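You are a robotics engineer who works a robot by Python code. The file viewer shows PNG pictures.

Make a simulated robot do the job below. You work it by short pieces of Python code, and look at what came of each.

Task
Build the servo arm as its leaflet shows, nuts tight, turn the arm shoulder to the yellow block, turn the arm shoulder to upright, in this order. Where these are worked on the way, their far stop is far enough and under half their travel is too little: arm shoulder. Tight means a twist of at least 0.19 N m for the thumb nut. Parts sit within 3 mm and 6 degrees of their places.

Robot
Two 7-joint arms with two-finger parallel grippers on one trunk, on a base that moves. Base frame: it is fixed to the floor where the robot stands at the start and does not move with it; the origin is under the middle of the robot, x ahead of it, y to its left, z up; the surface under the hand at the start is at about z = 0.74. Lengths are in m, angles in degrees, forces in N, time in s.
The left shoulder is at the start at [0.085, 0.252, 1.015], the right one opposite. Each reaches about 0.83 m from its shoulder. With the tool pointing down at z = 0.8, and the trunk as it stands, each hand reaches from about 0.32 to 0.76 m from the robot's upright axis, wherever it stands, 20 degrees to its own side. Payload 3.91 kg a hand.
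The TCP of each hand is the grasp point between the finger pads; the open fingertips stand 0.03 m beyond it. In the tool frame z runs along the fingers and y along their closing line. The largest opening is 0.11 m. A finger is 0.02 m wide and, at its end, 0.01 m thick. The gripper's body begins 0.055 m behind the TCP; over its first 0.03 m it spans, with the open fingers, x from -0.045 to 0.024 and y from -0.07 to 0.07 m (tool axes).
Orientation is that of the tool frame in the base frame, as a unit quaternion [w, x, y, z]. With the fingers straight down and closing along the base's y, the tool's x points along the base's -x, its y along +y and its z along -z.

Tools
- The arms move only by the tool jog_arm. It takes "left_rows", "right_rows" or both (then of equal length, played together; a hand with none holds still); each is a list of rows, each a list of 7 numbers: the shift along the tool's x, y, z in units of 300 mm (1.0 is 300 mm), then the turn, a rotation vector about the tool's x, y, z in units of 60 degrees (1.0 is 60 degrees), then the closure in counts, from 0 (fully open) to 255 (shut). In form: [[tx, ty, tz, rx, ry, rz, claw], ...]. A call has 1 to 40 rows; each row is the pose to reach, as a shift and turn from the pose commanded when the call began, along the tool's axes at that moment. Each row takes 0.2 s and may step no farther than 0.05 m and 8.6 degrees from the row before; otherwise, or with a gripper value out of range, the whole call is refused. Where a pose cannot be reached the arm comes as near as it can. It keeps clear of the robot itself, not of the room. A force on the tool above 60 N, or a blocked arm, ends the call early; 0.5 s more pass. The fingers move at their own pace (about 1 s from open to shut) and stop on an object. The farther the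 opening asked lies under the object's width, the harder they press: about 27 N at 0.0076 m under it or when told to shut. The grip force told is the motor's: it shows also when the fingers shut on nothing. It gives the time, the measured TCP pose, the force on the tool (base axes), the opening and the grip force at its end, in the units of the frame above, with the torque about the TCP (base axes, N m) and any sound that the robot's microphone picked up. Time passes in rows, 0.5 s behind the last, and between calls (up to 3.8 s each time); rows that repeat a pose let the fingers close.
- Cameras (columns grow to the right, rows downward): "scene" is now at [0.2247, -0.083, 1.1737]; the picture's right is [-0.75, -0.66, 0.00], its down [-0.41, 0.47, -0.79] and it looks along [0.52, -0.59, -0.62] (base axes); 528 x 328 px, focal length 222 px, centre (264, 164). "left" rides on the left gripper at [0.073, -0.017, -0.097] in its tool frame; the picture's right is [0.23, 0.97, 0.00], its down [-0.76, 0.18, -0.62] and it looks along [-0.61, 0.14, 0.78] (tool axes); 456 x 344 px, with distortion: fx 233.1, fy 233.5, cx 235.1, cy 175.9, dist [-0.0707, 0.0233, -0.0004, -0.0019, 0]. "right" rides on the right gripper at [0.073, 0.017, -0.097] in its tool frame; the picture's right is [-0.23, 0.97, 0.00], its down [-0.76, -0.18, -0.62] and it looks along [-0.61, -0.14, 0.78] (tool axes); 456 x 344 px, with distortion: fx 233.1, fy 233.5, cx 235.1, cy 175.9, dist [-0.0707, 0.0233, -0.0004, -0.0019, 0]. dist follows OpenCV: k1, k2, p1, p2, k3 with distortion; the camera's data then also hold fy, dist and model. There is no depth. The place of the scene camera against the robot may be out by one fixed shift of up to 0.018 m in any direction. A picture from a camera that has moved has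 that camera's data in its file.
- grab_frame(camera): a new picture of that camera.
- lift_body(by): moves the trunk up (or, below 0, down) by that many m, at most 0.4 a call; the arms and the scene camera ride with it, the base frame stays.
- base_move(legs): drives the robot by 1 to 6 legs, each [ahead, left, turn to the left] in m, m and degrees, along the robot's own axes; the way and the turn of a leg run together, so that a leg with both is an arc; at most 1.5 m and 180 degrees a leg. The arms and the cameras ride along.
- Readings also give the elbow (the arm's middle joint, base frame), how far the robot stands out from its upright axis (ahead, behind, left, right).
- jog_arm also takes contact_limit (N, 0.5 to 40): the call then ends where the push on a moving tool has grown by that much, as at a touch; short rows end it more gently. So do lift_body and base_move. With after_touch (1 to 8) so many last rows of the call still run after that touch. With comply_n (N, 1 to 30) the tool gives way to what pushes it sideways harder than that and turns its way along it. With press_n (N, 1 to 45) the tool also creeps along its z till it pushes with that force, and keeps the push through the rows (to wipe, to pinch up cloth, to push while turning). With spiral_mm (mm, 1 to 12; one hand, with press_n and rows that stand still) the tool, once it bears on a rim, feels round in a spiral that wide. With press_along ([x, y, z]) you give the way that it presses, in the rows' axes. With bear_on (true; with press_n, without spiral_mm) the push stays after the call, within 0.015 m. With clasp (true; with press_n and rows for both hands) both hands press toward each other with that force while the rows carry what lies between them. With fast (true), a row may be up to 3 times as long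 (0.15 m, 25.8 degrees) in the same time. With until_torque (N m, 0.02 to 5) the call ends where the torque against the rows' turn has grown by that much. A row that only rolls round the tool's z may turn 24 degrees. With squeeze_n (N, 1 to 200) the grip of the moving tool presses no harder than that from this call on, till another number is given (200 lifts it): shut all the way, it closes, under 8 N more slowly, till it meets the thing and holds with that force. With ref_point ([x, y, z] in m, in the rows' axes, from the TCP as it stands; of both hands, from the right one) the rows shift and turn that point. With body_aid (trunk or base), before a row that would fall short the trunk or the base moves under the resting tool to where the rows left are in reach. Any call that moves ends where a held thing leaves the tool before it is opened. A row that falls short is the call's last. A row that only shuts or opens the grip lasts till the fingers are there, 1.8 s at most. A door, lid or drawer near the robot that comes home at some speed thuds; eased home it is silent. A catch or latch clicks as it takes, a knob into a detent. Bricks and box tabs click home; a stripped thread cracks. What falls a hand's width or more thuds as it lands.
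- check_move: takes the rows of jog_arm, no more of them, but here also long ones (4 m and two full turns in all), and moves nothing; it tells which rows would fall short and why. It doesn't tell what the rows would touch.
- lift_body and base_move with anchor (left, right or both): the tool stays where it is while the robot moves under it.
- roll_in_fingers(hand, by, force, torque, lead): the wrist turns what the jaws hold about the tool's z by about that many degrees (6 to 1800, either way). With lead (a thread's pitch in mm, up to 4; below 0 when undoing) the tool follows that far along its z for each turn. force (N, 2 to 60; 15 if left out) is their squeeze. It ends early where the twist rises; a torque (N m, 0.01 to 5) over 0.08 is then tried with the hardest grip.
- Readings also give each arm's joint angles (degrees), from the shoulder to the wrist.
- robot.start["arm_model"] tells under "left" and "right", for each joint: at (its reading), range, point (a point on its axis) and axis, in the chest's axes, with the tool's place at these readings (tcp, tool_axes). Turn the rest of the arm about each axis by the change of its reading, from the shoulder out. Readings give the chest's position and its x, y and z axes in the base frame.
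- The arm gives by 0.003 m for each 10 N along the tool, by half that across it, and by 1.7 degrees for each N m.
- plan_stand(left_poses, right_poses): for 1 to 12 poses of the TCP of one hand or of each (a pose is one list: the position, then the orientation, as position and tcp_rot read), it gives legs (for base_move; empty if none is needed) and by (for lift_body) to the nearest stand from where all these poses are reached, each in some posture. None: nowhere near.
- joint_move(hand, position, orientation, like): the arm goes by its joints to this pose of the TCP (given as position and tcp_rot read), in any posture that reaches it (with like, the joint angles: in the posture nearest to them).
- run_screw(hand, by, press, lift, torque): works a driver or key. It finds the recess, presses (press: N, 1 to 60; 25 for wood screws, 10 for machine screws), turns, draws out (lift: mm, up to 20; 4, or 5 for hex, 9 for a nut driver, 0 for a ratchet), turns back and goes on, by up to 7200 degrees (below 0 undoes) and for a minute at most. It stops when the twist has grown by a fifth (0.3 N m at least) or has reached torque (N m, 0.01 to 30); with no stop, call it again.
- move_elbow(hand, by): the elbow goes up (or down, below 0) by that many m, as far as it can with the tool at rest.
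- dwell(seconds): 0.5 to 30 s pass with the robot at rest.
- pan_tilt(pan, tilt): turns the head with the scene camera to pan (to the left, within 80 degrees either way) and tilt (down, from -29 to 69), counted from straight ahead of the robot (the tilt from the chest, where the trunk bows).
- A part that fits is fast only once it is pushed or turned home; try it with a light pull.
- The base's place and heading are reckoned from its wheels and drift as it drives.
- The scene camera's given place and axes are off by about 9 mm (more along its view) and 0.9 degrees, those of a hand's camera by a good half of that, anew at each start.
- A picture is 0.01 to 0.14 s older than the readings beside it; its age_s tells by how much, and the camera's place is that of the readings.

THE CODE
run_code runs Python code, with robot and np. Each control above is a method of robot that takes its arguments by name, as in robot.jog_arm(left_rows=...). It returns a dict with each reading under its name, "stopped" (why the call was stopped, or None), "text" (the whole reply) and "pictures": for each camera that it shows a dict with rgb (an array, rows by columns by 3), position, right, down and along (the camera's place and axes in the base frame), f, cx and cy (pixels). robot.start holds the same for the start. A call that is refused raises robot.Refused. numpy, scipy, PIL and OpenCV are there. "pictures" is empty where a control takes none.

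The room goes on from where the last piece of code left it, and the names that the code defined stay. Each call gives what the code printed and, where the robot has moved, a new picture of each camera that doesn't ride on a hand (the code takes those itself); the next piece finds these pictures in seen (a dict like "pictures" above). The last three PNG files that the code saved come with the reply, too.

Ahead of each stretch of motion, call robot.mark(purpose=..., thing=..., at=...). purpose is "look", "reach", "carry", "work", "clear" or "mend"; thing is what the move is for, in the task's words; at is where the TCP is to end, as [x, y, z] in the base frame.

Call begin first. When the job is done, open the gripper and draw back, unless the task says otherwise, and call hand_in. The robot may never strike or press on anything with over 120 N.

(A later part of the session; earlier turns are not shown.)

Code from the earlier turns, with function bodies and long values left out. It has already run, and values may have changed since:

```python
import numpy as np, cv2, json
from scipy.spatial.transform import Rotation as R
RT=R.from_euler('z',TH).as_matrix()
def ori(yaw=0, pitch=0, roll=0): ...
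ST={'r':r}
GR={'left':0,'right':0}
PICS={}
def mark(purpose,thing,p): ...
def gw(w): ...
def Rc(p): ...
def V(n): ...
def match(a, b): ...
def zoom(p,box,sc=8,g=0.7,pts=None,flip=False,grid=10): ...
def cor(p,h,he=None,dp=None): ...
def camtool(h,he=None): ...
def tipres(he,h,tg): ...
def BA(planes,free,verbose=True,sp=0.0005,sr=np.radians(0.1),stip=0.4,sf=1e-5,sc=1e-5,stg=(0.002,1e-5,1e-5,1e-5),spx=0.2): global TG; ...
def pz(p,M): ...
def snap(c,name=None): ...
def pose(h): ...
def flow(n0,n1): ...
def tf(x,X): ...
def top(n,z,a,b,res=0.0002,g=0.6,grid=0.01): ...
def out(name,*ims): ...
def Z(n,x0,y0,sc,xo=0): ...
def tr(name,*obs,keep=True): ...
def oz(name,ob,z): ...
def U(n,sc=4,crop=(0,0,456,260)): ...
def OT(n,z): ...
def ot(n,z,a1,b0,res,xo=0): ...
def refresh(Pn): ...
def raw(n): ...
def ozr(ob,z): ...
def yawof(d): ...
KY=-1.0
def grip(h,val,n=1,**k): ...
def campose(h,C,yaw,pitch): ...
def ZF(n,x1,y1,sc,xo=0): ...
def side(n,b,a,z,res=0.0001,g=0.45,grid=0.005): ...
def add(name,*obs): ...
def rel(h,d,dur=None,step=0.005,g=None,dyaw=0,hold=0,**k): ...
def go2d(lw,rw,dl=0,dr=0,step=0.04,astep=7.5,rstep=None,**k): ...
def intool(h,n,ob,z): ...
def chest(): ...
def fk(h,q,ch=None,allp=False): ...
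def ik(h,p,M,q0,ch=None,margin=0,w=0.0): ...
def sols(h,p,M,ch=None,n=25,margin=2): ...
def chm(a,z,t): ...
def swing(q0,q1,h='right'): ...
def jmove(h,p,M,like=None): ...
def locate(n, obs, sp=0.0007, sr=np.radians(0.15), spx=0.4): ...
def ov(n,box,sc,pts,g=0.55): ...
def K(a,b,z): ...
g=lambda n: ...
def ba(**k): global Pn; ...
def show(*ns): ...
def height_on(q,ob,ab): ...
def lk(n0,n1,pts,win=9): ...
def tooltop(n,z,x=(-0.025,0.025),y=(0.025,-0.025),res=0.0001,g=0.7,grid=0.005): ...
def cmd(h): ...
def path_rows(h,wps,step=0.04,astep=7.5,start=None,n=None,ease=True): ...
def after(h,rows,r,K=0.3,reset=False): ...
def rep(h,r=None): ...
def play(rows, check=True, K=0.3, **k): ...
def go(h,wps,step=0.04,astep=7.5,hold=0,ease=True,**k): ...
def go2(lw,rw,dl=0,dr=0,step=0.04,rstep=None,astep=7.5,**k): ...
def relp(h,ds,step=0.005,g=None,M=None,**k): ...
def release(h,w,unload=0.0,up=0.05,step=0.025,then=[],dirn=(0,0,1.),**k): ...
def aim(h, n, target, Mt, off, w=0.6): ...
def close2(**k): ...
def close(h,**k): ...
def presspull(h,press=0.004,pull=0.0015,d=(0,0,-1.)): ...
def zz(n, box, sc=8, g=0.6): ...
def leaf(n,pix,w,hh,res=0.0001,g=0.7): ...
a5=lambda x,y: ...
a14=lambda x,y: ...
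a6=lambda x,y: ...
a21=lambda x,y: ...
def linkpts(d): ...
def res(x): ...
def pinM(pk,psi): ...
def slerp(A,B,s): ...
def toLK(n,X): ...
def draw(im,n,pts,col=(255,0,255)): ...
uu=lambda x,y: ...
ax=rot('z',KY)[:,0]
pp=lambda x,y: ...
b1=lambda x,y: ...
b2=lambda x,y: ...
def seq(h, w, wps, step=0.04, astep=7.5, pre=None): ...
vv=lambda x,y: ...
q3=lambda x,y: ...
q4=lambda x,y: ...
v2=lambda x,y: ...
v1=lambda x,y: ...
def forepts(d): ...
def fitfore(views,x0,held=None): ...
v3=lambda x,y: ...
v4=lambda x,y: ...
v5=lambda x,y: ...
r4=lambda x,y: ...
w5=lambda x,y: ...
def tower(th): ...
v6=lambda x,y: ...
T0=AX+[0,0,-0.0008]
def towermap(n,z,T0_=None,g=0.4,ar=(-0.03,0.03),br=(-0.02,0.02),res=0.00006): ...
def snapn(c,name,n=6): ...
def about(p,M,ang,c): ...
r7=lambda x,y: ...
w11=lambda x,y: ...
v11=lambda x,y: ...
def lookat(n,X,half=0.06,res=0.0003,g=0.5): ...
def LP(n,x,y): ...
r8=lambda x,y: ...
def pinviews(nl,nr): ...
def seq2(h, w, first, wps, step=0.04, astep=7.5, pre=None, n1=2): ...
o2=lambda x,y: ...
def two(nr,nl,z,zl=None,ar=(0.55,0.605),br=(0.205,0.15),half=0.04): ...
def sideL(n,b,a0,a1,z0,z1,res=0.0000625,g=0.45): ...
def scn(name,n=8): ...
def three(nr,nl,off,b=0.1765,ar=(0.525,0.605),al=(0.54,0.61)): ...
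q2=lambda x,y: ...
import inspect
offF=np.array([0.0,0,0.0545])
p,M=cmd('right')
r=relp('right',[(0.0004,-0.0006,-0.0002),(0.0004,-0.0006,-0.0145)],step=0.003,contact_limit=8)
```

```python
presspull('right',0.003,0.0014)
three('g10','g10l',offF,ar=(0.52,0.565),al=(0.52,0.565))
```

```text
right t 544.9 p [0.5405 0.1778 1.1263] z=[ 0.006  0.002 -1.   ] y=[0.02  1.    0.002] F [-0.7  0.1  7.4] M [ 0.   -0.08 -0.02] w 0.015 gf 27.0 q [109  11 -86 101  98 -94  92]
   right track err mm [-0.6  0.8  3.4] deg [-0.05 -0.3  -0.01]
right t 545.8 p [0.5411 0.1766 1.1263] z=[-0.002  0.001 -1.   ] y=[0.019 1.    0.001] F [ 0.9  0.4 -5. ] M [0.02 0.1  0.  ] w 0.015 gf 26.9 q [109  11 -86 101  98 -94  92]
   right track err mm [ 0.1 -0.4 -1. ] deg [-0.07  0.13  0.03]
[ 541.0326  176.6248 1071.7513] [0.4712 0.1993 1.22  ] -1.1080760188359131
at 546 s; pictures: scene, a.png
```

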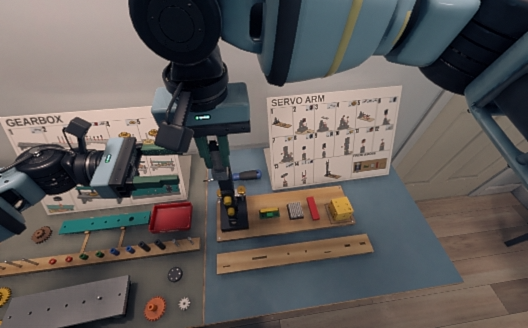

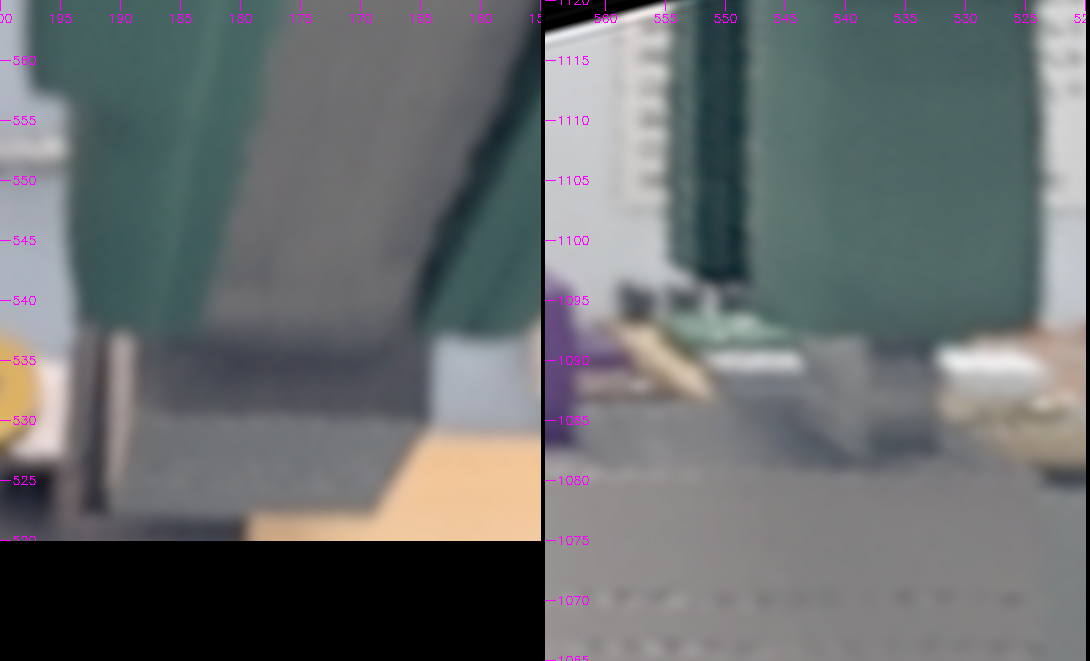

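```python
park=np.array([0.44,-0.27,0.95]);Mp=ori(42,28)
wps=[(np.array([0.515,0.11,1.195]),ori(KY)),(np.array([0.46,-0.12,1.10]),ori(20,14)),(park,Mp,gw(0.07))]
rows=seq2('right',0.03,[0,0,0.064],wps,0.046,pre=[0,0,-0.0014],n1=3)
print(len(rows),robot.check_move(right_rows=rows)['text'])
mark('clear','grey finger',park)
r=play({'right':rows})
snapn('right','h1',3);snapn('left','h1l',3);snapn('scene','h1s',4)
from PIL import Image
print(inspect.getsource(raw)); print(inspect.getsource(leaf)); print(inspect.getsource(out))
out('a.png',cv2.resize(PICS['h1']['rgb'],None,fx=2,fy=2,interpolation=cv2.INTER_CUBIC),cv2.resize(PICS['h1l']['rgb'],None,fx=2,fy=2,interpolation=cv2.INTER_CUBIC))
out('b.png',cv2.resize(PICS['h1s']['rgb'][70:290,150:430],None,fx=5,fy=5,interpolation=cv2.INTER_CUBIC))
```

```text
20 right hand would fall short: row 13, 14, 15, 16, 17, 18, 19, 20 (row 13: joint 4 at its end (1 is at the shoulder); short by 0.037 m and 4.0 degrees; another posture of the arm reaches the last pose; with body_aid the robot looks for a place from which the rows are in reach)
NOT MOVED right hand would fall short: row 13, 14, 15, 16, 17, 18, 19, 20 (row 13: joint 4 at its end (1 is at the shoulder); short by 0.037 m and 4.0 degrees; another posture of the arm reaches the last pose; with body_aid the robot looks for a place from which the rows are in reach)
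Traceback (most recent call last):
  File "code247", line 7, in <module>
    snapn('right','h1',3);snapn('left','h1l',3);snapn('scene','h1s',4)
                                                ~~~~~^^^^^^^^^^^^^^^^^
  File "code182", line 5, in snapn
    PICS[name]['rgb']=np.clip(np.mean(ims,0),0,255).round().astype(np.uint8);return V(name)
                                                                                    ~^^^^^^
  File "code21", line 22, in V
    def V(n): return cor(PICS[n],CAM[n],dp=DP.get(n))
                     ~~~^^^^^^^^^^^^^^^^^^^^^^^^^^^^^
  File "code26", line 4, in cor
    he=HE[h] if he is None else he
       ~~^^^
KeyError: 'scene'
at 546 s; pictures: scene
```

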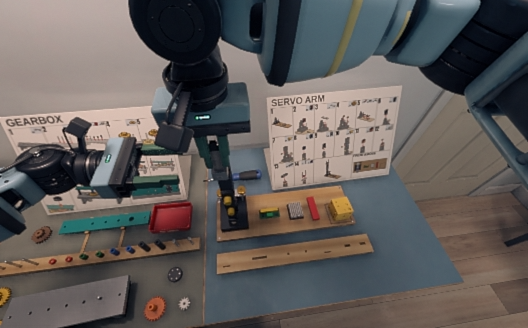

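```python
for park,Mp,mid in [((0.52,-0.33,0.93),ori(60,15),ori(25,5)),((0.50,-0.30,0.92),ori(50,12),ori(20,5)),((0.50,-0.28,0.92),ori(40,10),ori(15,4)),((0.53,-0.33,0.92),ori(70,20),ori(30,5))]:
    wps=[(np.array([0.53,0.11,1.195]),ori(KY)),(np.array([0.52,-0.12,1.09]),mid),(np.array(park),Mp,gw(0.07))]
    rows=seq2('right',0.03,[0,0,0.064],wps,0.046,pre=[0,0,-0.0014],n1=3)
    print(park,len(rows),robot.check_move(right_rows=rows)['text'])
```

```text
(0.52, -0.33, 0.93) 21 every row is in reach
(0.5, -0.3, 0.92) 20 every row is in reach
(0.5, -0.28, 0.92) 20 every row is in reach
(0.53, -0.33, 0.92) 21 every row is in reach
at 546 s; pictures: scene
```

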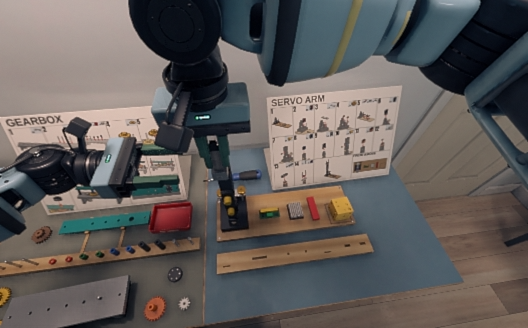

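```python
for park,Mp,mid in [((0.52,-0.29,0.92),ori(58,25),ori(25,8)),((0.53,-0.33,0.92),ori(70,20),ori(30,5))]:
    park=np.array(park)
    wps=[(np.array([0.53,0.11,1.195]),ori(KY)),(np.array([0.53,-0.12,1.09]),mid),(park,Mp,gw(0.09))]
    rows=seq2('right',0.03,[0,0,0.064],wps,0.046,pre=[0,0,-0.0014],n1=3)
    t=robot.check_move(right_rows=rows)['text'];print(t)
    if 'every row' in t: break
mark('clear','grey finger',park)
r=play({'right':rows})
snapn('right','h1',3);snapn('left','h1l',3);scn('h1s',4)
up=lambda im,k:cv2.resize(np.ascontiguousarray(im),None,fx=k,fy=k,interpolation=cv2.INTER_CUBIC)
out('a.png',up(PICS['h1']['rgb'][::-1,::-1],2),up(PICS['h1l']['rgb'][::-1,::-1],2))
out('b.png',up(PICS['h1s']['rgb'][70:290,150:430],5))
```

```text
every row is in reach
right t 551.0 p [ 0.5202 -0.2901  0.9196] z=[ 0.225  0.36  -0.905] y=[-0.849  0.529 -0.   ] F [ 0.6 -0.2 -0.1] M [-0.05 -0.02  0.03] w 0.0906 gf 0.1 q [ 75  90 -91 109 101 -46 -49]
   right track err mm [ 0.2 -0.1 -0.4] deg [ 0.1  -0.09  0.07]
at 551 s; pictures: scene, a.png, b.png
```

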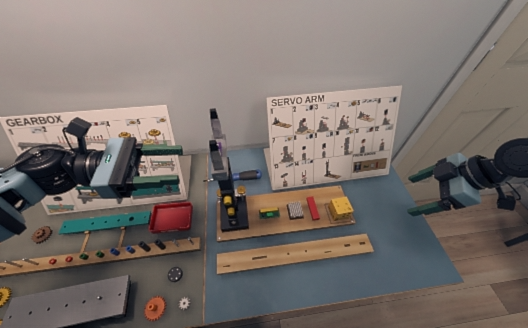

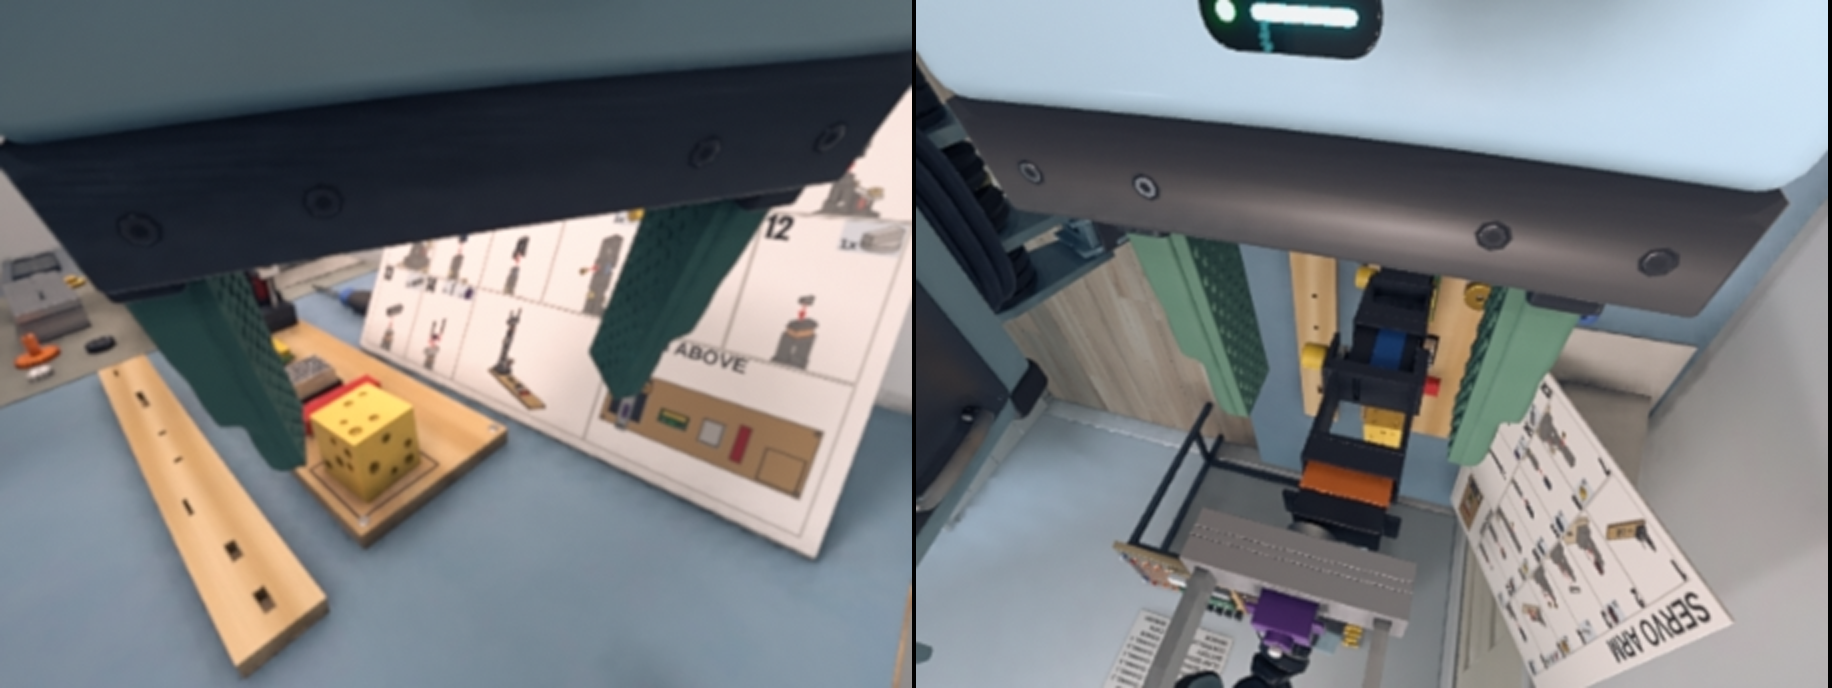

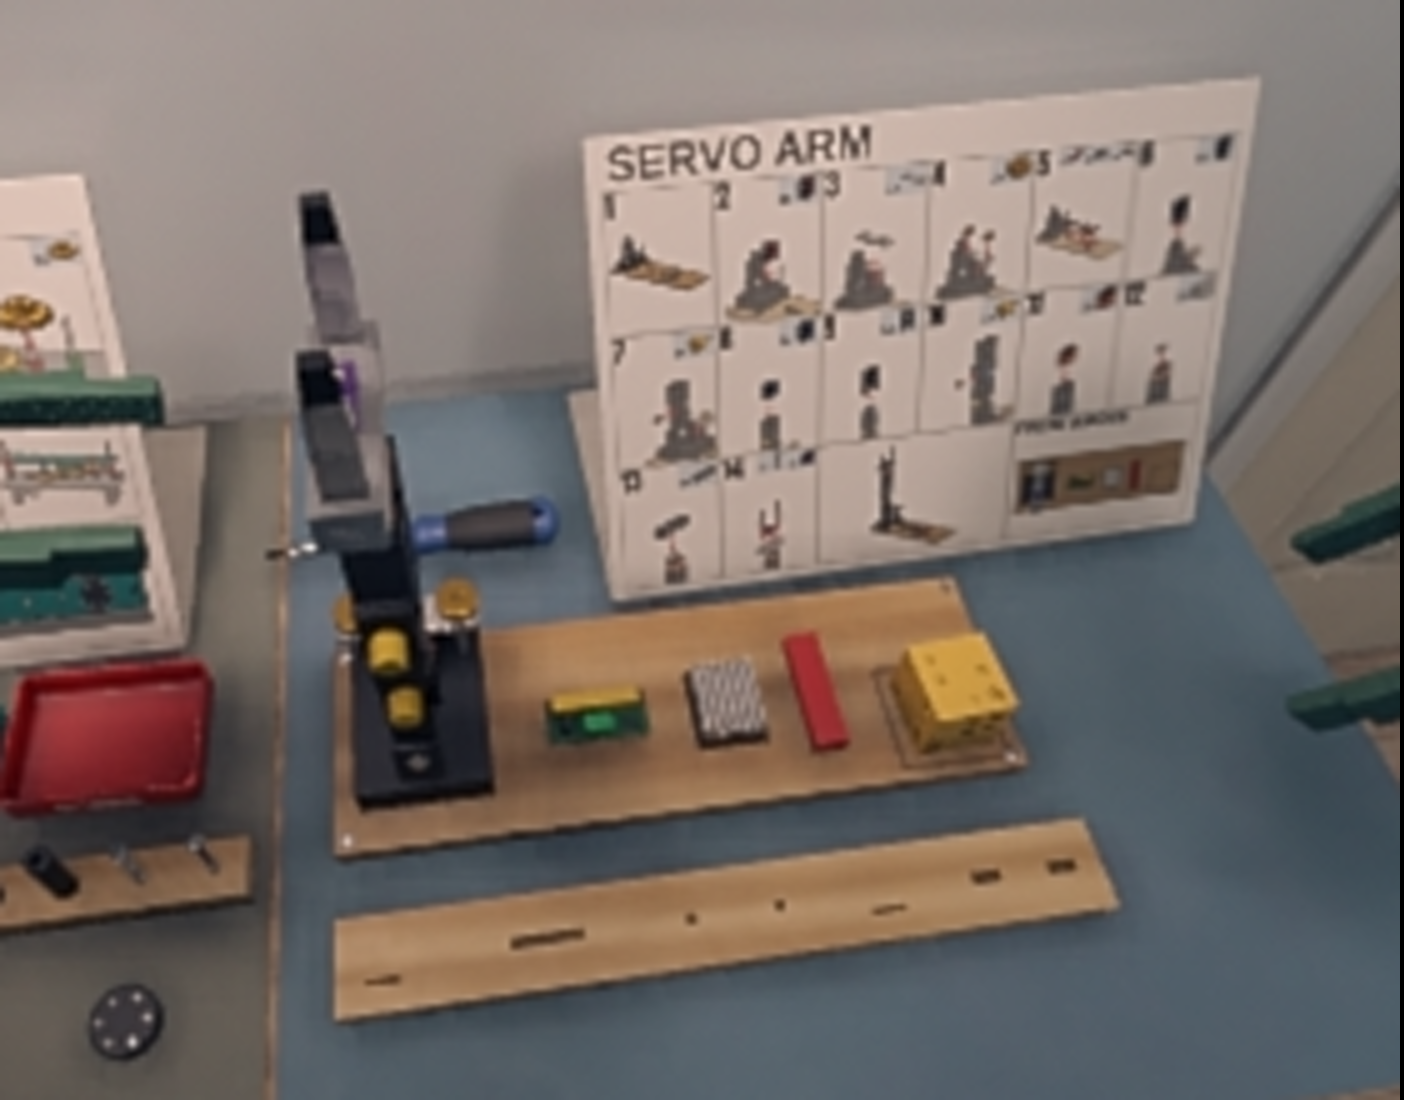

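```python
out('a.png',top('h1',0.7975,(0.52,0.63),(-0.09,-0.20),0.0002,g=0.9,grid=0.01),top('h1',0.7525,(0.52,0.63),(-0.09,-0.20),0.0002,g=0.9,grid=0.01))
out('b.png',sideL('h1l',0.191,0.52,0.64,0.93,1.11,0.00016,g=0.5))
out('c.png',up(PICS['h1']['rgb'][::-1,::-1][120:260,180:430],6))
print(V('h1l')['position'],V('h1l')['tool'],ax,T0,cmd('left'))
```

```text
[0.6129 0.3795 1.1302] (array([0.5919, 0.2867, 1.0483]), array([[ 0.0048, -0.9998, -0.0211],
       [-0.0904,  0.0205, -0.9957],
       [ 0.9959,  0.0067, -0.0902]])) [ 0.9998 -0.0175 -0.    ] [0.5864 0.179  0.811 ] (array([0.5919, 0.2867, 1.0483]), array([[ 0.0048, -0.9998, -0.0211],
       [-0.0904,  0.0205, -0.9957],
       [ 0.9959,  0.0067, -0.0902]]))
at 551 s; pictures: a.png, b.png, c.png
```

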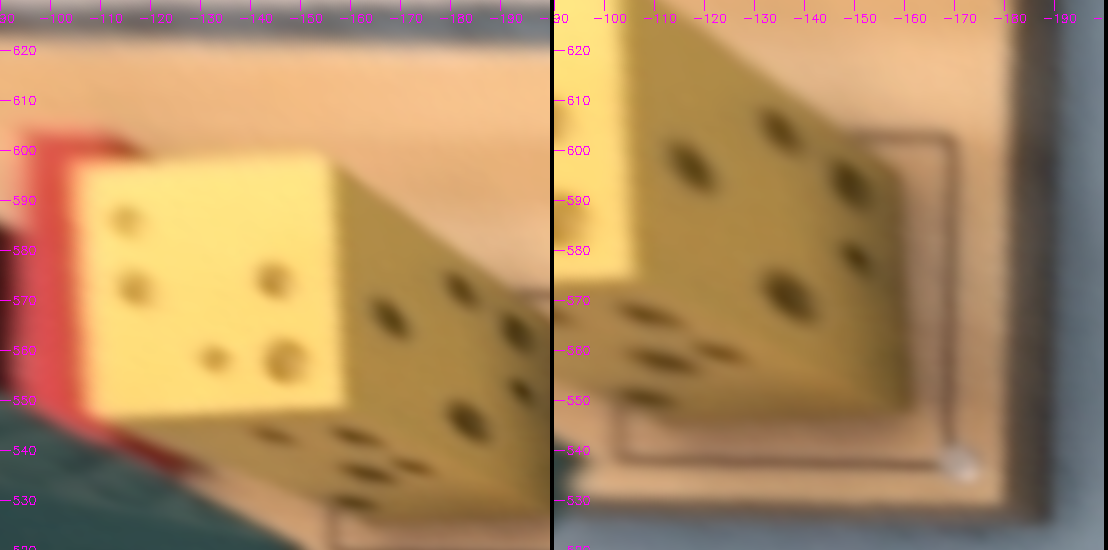

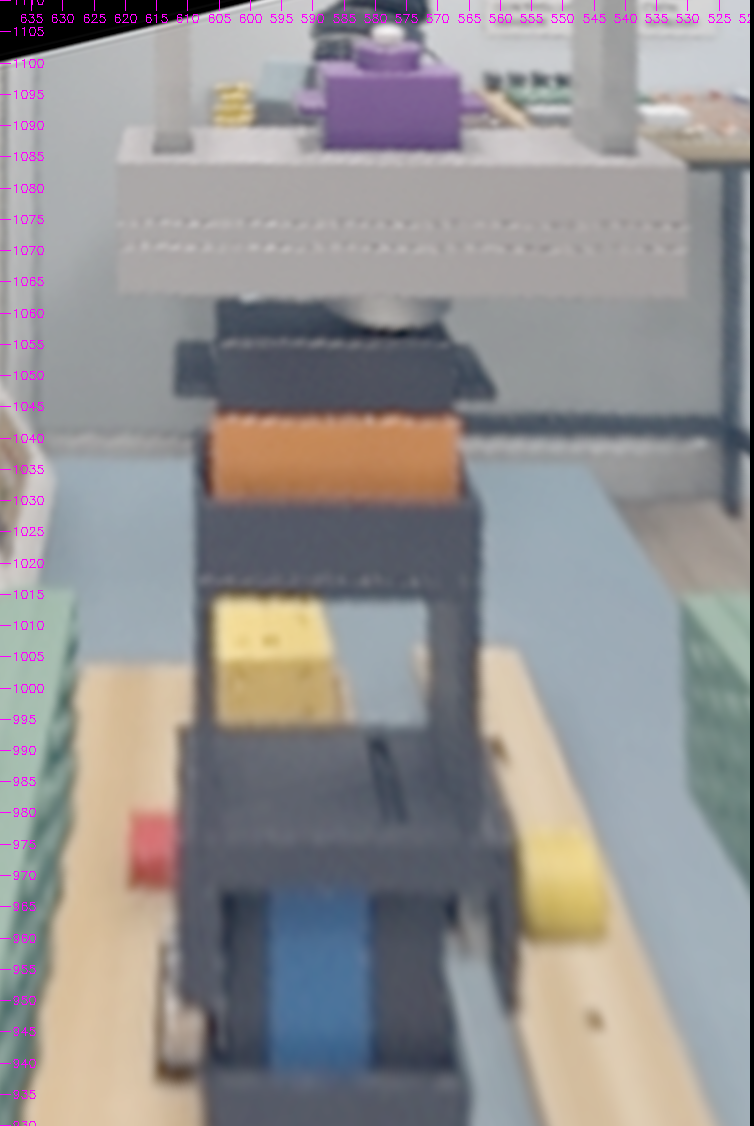

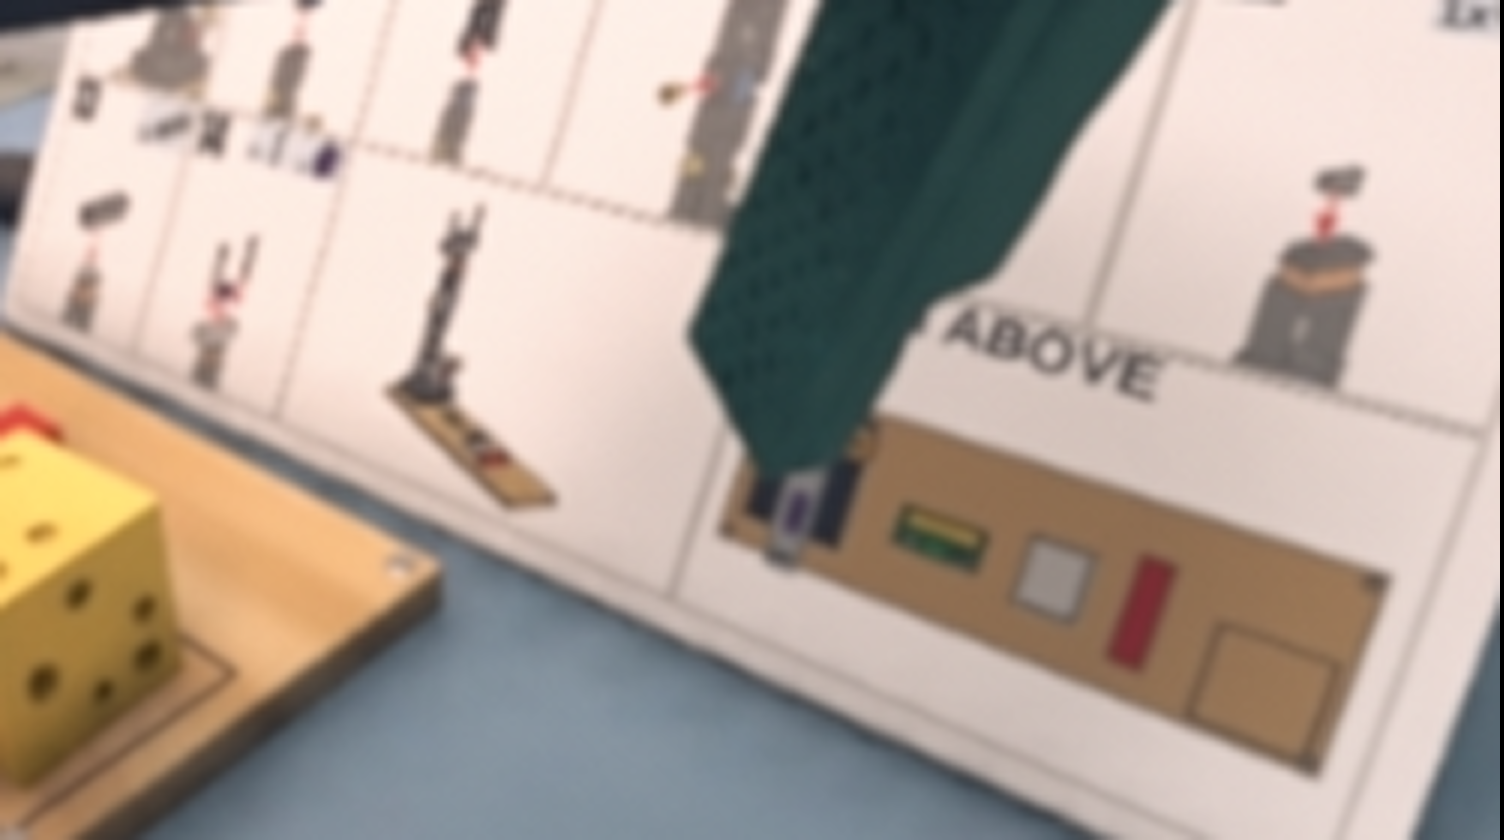

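```python
ML=ori(KY+90,-85)
pg=np.array([0.5862,0.192,1.015])
wps=[(np.array([0.5875,0.25,1.022]),ML),(pg,ML)]+[about(pg,ML,a,T0) for a in range(10,101,10)]
rows,_=path_rows('left',wps,0.03,6,ease=False)
print(len(rows),robot.check_move(left_rows=rows)['text'])
for a in (0,45,90): print(a,about(pg,ML,a,T0)[0],about(pg,ML,a,T0)[1][:,2])
```

```text
21 left hand would fall short: row 18, 19, 20, 21 (row 18: the arm would meet the robot's body; short by 0.012 m and 3.0 degrees; no clear posture reaches the last pose from here; it does with the base -0.071 m ahead and -0.071 to the left and the trunk moved by -0.15; with body_aid the robot looks for a place from which the rows are in reach)
0 [0.5862 0.192  1.015 ] [-0.0174 -0.996  -0.0872]
45 [0.5836 0.044  0.9644] [-0.0112 -0.6427 -0.766 ]
90 [ 0.5824 -0.025   0.824 ] [ 0.0015  0.0871 -0.9962]
at 551 s; pictures: scene
```

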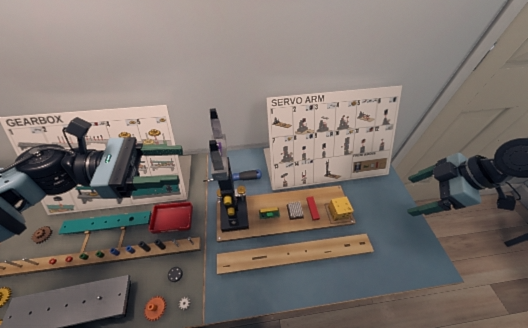

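```python
for zg in (1.015,0.997):
  for pit in (-90,-100,-110,-120):
    ML=ori(KY+90,pit)
    tip=np.array([0.5862,0.163,zg]);pg=tip-ML[:,2]*0.03+np.array([0,0,-ML[2,2]*-0.015])
    pre=pg-ML[:,2]*0.05
    r0,_=path_rows('left',[(pre,ML),(pg,ML)],0.2,40,ease=False)
    angs=list(range(5,101,5))
    p0,M0_=cmd('left')
    rowf=lambda p,M:[float(x) for x in np.r_[M0_.T@(p-p0)/0.3,np.degrees(R.from_matrix(M0_.T@M).as_rotvec())/60]]+[GR['left']]
    rows=[rowf(pre,ML),rowf(pg,ML)]+[rowf(*about(pg,ML,a,T0)) for a in angs]
    print(zg,pit,pg.round(4),robot.check_move(left_rows=rows)['text'][:170])
```

```text
1.015 -90 [0.5867 0.193  1.015 ] left hand would fall short: row 19, 20, 21, 22 (row 19: the arm would meet the robot's body; short by 0.01 m and 3.0 degrees; no clear posture reaches the last pose from 
1.015 -100 [0.5867 0.1925 1.0124] left hand would fall short: row 21, 22 (row 21: the arm would meet the robot's body; short by 0.021 m and 6.0 degrees; no clear posture reaches the last pose from here; i
1.015 -110 [0.5867 0.1912 1.0099] left hand would fall short: row 22 (row 22: the arm would meet the robot's body; short by 0.011 m and 3.0 degrees; the last pose is in reach with the trunk moved by -0.05
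1.015 -120 [0.5867 0.189  1.0075] every row is in reach
0.997 -90 [0.5867 0.193  0.997 ] left hand would fall short: row 20, 21, 22 (row 20: the arm would meet the robot's body; short by 0.013 m and 4.0 degrees; no clear posture reaches the last pose from her
0.997 -100 [0.5867 0.1925 0.9944] left hand would fall short: row 21, 22 (row 21: the arm would meet the robot's body; short by 0.005 m and 2.0 degrees; the last pose is in reach with the trunk moved by -
0.997 -110 [0.5867 0.1912 0.9919] every row is in reach
0.997 -120 [0.5867 0.189  0.9895] every row is in reach
at 551 s; pictures: scene
```

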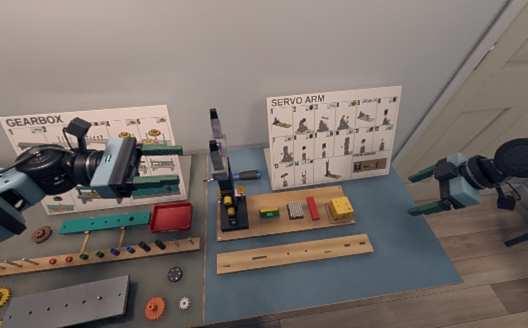

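```python
ML=ori(KY+90,-110)
pg=np.array([0.5864,0.191,1.003]);pre=pg-ML[:,2]*0.05
mark('reach','arm shoulder',pg)
r=go('left',[(pre+[0,0.004,0.006],ML),(pg,ML)],step=0.025,astep=6)
snapn('left','k1',3);scn('k1s',3)
print(r['left_elbow'])
out('a.png',up(PICS['k1']['rgb'][::-1,::-1],2),sideL('k1',0.191,0.54,0.635,0.96,1.06,0.00014,g=0.5))
```

```text
left t 553.1 p [0.5856 0.1896 1.0038] z=[-0.016 -0.939  0.343] y=[-1.     0.017  0.001] F [0.2 0.4 0.2] M [0.03 0.02 0.02] w 0.0623 gf 0.1 q [  47   33  -62   86   -9   54 -120]
   left track err mm [-0.8 -1.4  0.8] deg [-0.04  0.08  0.01]
[0.5376, 0.0696, 1.0113]
at 553 s; pictures: scene, a.png
```

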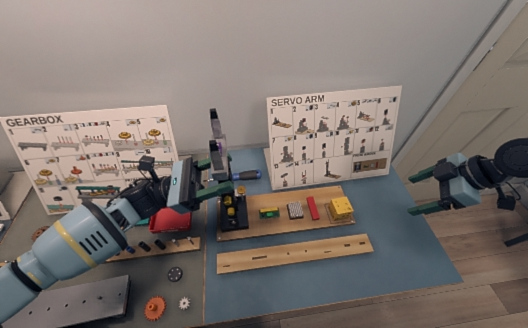

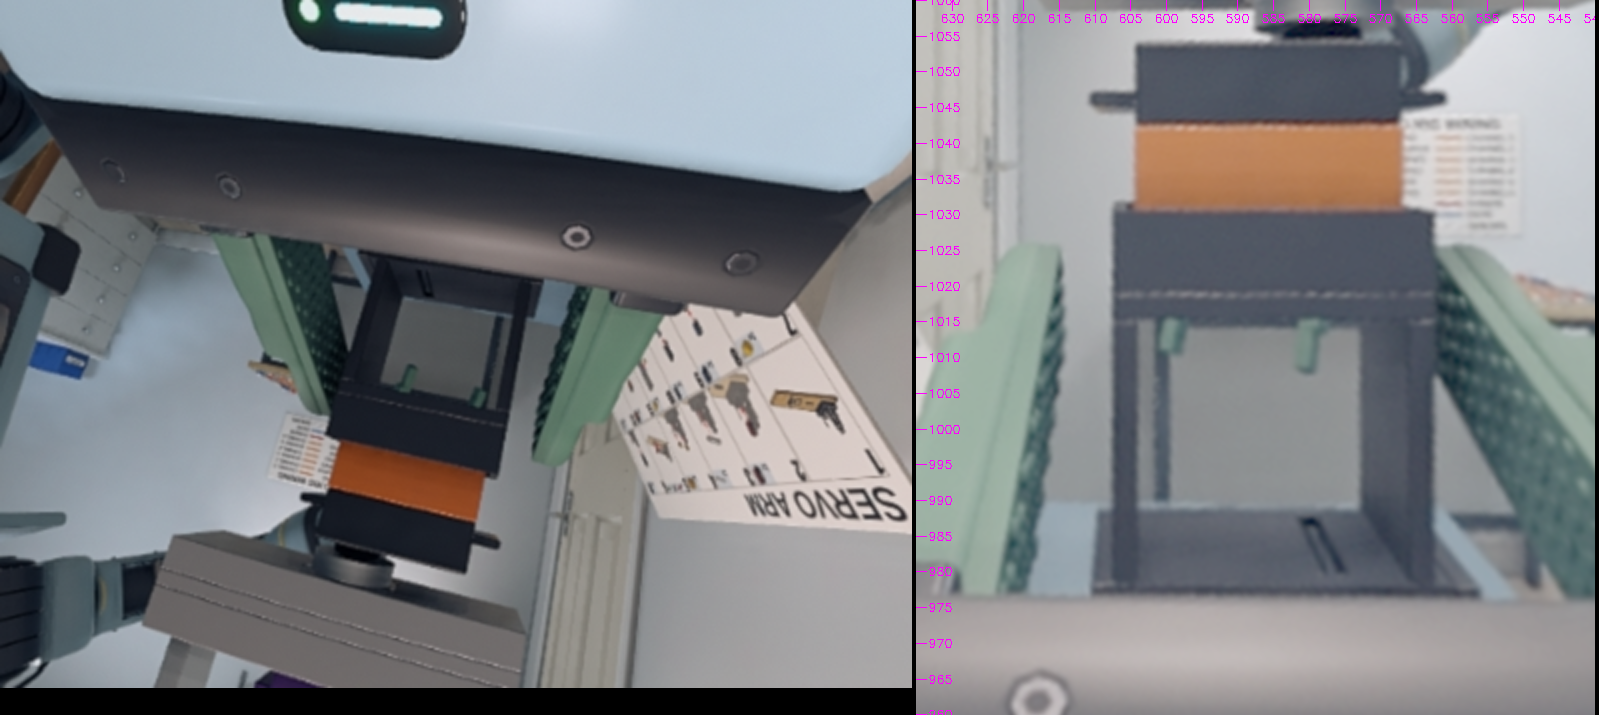

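```python
F0=RT.T@np.array(robot.jog_arm.__self__ and ST['r']['left_ft_force']) if False else None
r=close('left',squeeze_n=10)
snapn('left','k2',3)
print(r['text'])
out('a.png',sideL('k2',0.1875,0.54,0.635,0.96,1.06,0.00014,g=0.5))
```

```text
left t 555.0 p [0.5854 0.1895 1.0042] z=[-0.015 -0.939  0.342] y=[-1.     0.016  0.001] F [-0.4  0.1  0.2] M [ 0.03  0.02 -0.01] w 0.0466 gf 8.6 q [  47   33  -62   86   -9   54 -120]
   left track err mm [-0.7 -1.1  0.9] deg [-0.    0.03  0.06]
time: 555.0
left_position: [0.6536, -0.3491, 1.0029]
left_tcp_rot: [0.654, 0.345, -0.458, 0.493]
left_ft_force: [-1.5, 0.1, -0.5]
left_mean force: [-0.39, 0.22, 0.15]
left_moment: [0.03, 0.01, -0.01]
left_gripper_width: 0.0466
left_finger_force: 8.6
left_joint angles: [47.0, 32.9, -62.4, 86.1, -9.3, 53.8, -119.6]
left_elbow: [0.538, 0.0702, 1.0109]
right_position: [0.4665, -0.7951, 0.9211]
right_tcp_rot: [0.203, -0.357, 0.908, 0.078]
right_ft_force: [-0.2, -0.7, 0.2]
right_mean force: [0.14, -0.34, -0.11]
right_moment: [-0.04, 0.02, 0.0]
right_gripper_width: 0.0906
right_finger_force: 0.1
right_joint angles: [75.2, 90.3, -90.8, 109.3, 101.3, -45.5, -49.0]
right_elbow: [0.1307, -0.8515, 1.2313]
left joints allow a turn about the tool's z of: [80.0, -340.0]
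trunk travel left (down, up): [-0.496, 0.018]
robot x, y, heading: [0.2417, -0.2755, -14.9]
stands out: [0.479, 0.28, 0.49, 0.646]
chest position: [0.2381, -0.2741, 1.2482]
chest axes: [[0.9466, -0.251, -0.2022], [0.2563, 0.9666, 0.0], [0.1954, -0.0518, 0.9794]]
head pan, tilt: [-8.1, 52.1]
at 555 s; pictures: scene, a.png
```

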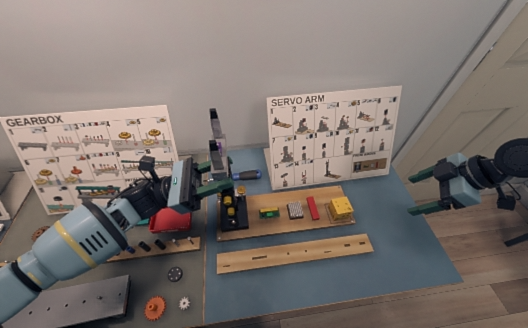

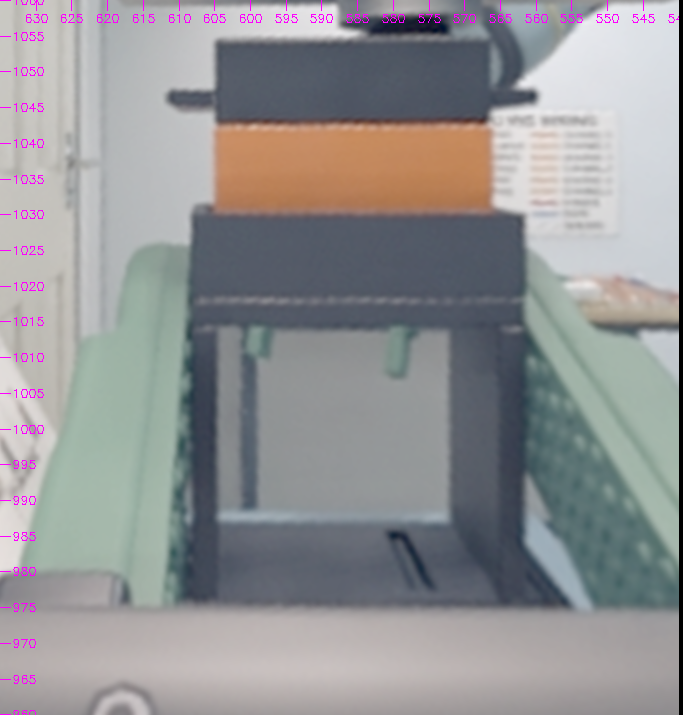

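```python
PG,MG=cmd('left');C=np.array([0.5864,0.179,0.8125]);TH=0.0
def arc(a0,a1,da=3.0,c=None,**k):
    c=C if c is None else c
    p,M=cmd('left');n=int(np.ceil(abs(a1-a0)/da));rows=[]
    for a in np.linspace(0,a1-a0,n+1)[1:]:
        q,Q=about(p,M,a,c)
        rows.append([float(x) for x in np.r_[M.T@(q-p)/0.3,np.degrees(R.from_matrix(M.T@Q).as_rotvec())/60]]+[255])
    return rows
def load():
    r=ST['r'];p,M=pose('left');th=np.degrees(R.from_matrix(M@MG.T).as_rotvec()@ax)
    F=RT.T@np.array(r.get('left_mean force',r['left_ft_force']));Mo=RT.T@np.array(r['left_moment'])
    Tm=tower(th);print('theta %.1f'%th,'F axle,left,radial',(Tm.T@F).round(1),'M',(Tm.T@Mo).round(2),'about axle %.2f'%((Mo+np.cross(p-C,F))@ax))
    return th
mark('work','arm shoulder',about(PG,MG,85,C)[0])
rows=arc(0,25)
r=play({'left':rows},K=0.0,contact_limit=9)
TH=load()
snapn('left','k3',2)
out('a.png',up(PICS['k2']['rgb'][::-1,::-1],2),up(PICS['k3']['rgb'][::-1,::-1],2))
```

```text
left t 558.7 p [0.5845 0.1101 0.9922] z=[-0.012 -0.996 -0.087] y=[-1.     0.012 -0.003] F [-1.1  1.3  2.6] M [-0.06  0.    0.02] w 0.0466 gf 8.1 q [  66   31  -82   94  -25   28 -100]
   left track err mm [-0.3  1.2  2. ] deg [-0.03 -0.18  0.3 ]
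theta 25.0 F axle,left,radial [-1.1  2.2  1.8] M [-0.06  0.01  0.02] about axle -0.47
at 559 s; pictures: scene, a.png
```

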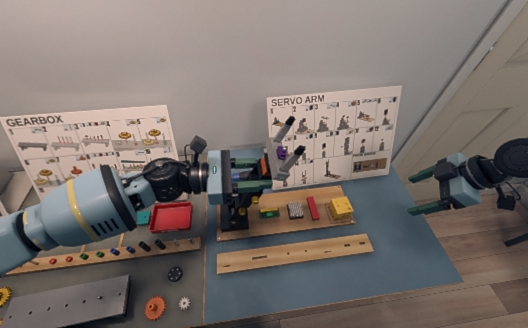

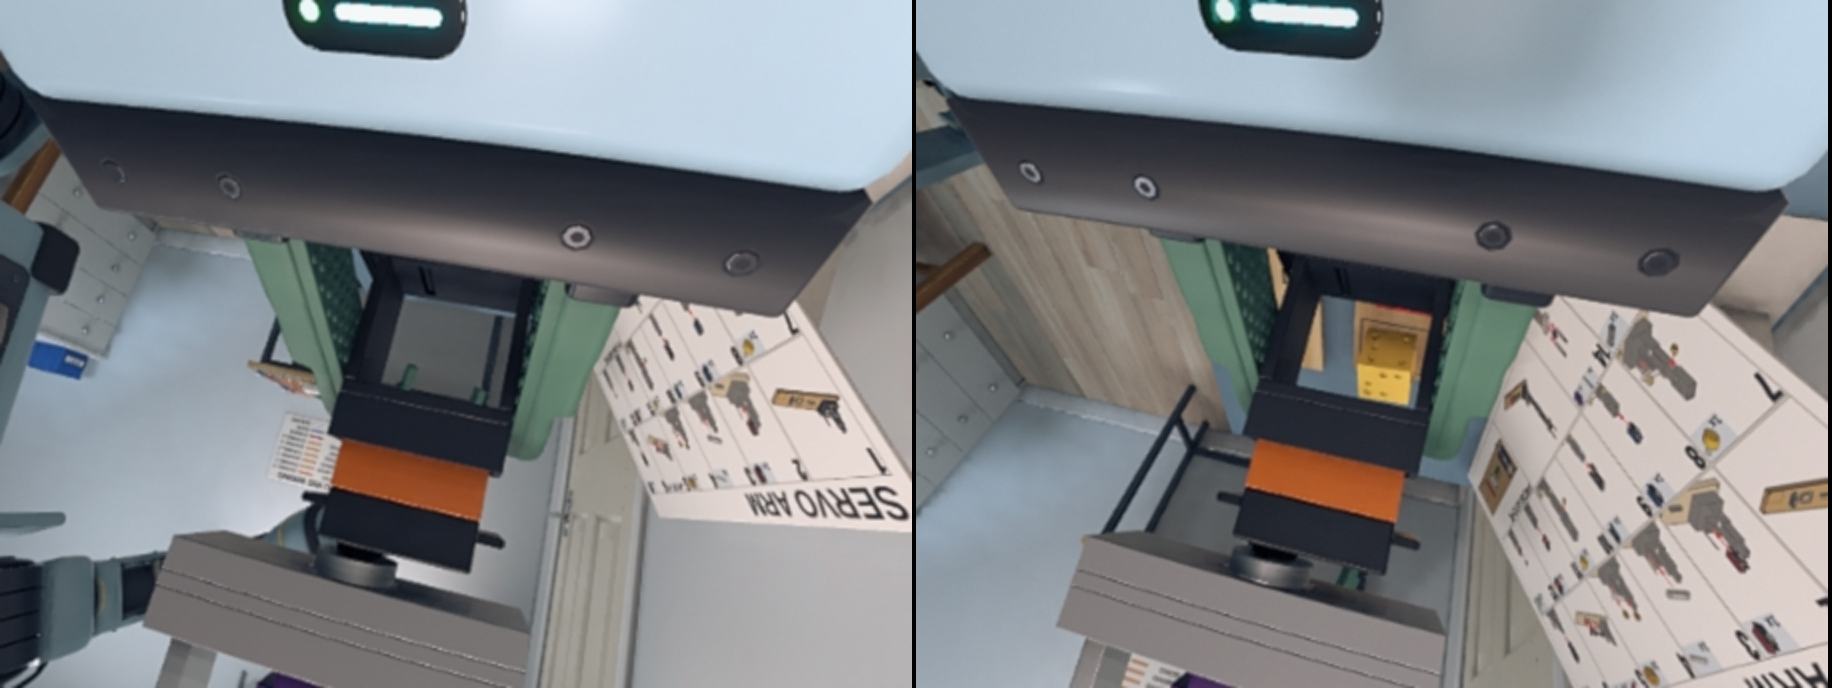

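```python
def arcs(angs,c=None):
    c=C if c is None else c
    p,M=cmd('left');rows=[]
    for a in angs:
        q,Q=about(p,M,a,c)
        rows.append([float(x) for x in np.r_[M.T@(q-p)/0.3,np.degrees(R.from_matrix(M.T@Q).as_rotvec())/60]]+[255])
    return rows
angs=np.r_[np.arange(28,61.1,3),np.arange(61.8,82.1,0.8)]-25
print(len(angs))
r=play({'left':arcs(angs)},K=0.0,contact_limit=6)
TH=load()
snapn('left','k4',2);snapn('right','k4r',2)
out('a.png',up(PICS['k4']['rgb'][::-1,::-1],2),up(PICS['k4r']['rgb'][::-1,::-1],2))
```

```text
38
left t 570.2 p [ 0.5824 -0.0095  0.8516] z=[-0.007 -0.473 -0.881] y=[-1.     0.017 -0.002] F [-2.5  0.1  1.4] M [ 0.12 -0.03  0.  ] w 0.0466 gf 7.9 q [  72   -3  -89   69 -109   55  -22]
   left track err mm [-0.3 -1.4  0.5] deg [-0.03 -0.09 -0.01]
theta 81.8 F axle,left,radial [-2.5  1.4  0.2] M [ 0.12 -0.    0.03] about axle -0.14
at 570 s; pictures: scene, a.png
```

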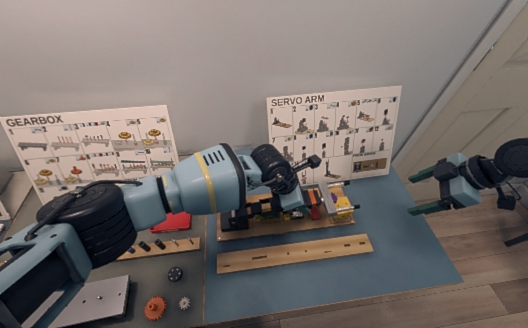

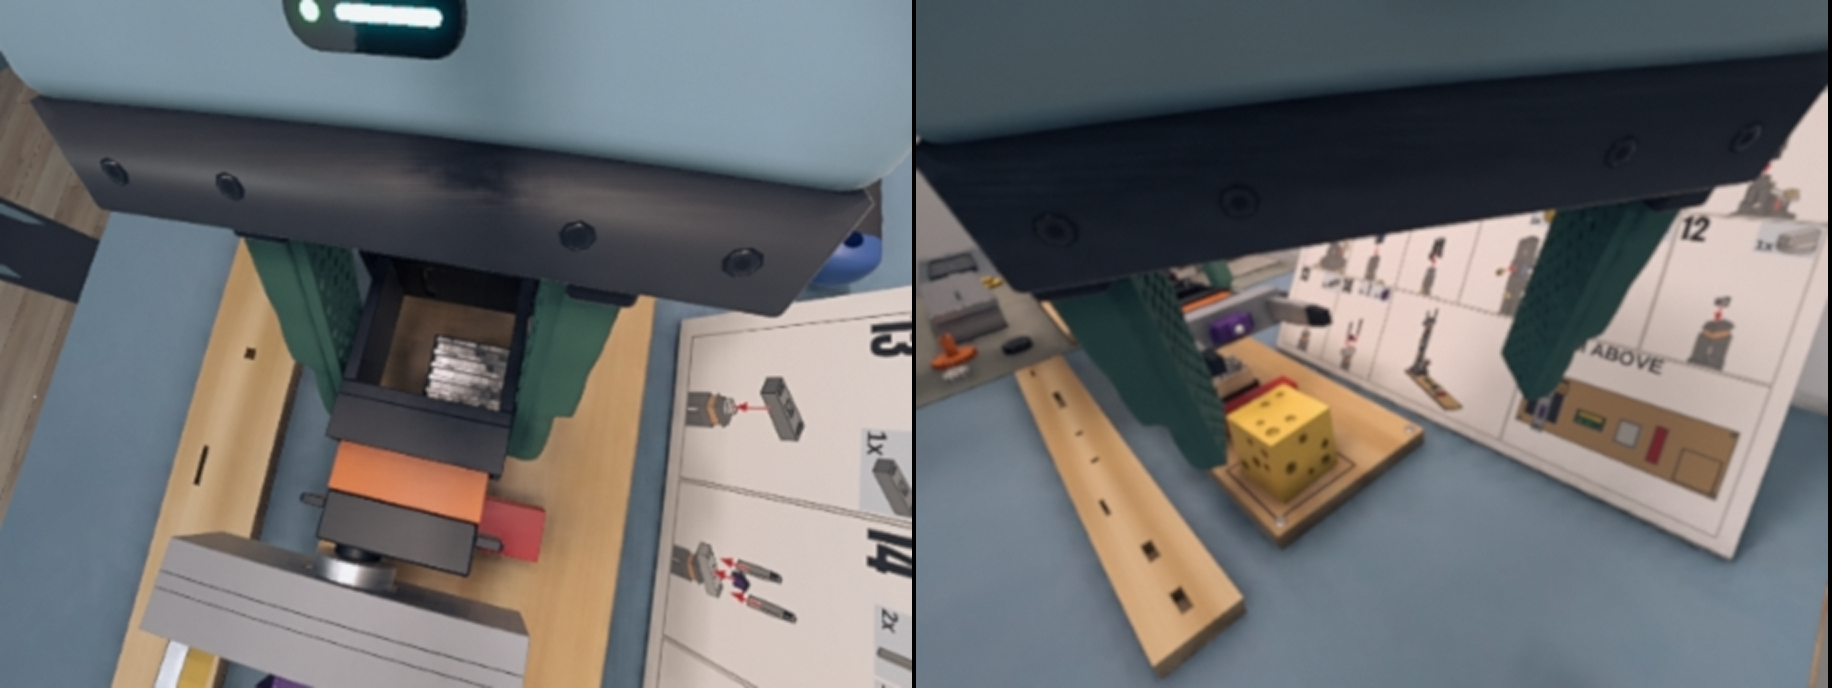

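```python
rows=arcs(np.arange(0.5,9.6,0.5))
p,M=cmd('left');d=M.T@(-ax*0.0004)/0.3
rows=[[x[0]+d[0],x[1]+d[1],x[2]+d[2]]+x[3:] for x in rows]
r=play({'left':rows},K=0.0,contact_limit=4)
TH=load()
snapn('left','k5',2);snapn('right','k5r',3);scn('k5s',4)
out('a.png',up(PICS['k5']['rgb'][::-1,::-1],2),up(PICS['k5r']['rgb'][::-1,::-1][120:290,100:290],4))
out('b.png',up(PICS['k5s']['rgb'][140:260,200:400],6))
```

```text
left t 572.4 p [ 0.5824 -0.0112  0.841 ] z=[-0.005 -0.423 -0.906] y=[-1.     0.018 -0.003] F [-1.8 -0.7  0.4] M [ 0.09 -0.01  0.02] w 0.0466 gf 8.0 q [  72   -5  -90   65 -110   57  -22]
    ["stopped in row 8 (left hand): the force on the tool changed by as much as was asked; the commanded pose now lies on the row's line, as far along as the tool got"]
theta 85.0 F axle,left,radial [-1.8  0.3  0.8] M [0.09 0.02 0.01] about axle 0.03
at 572 s; pictures: scene, a.png, b.png
```

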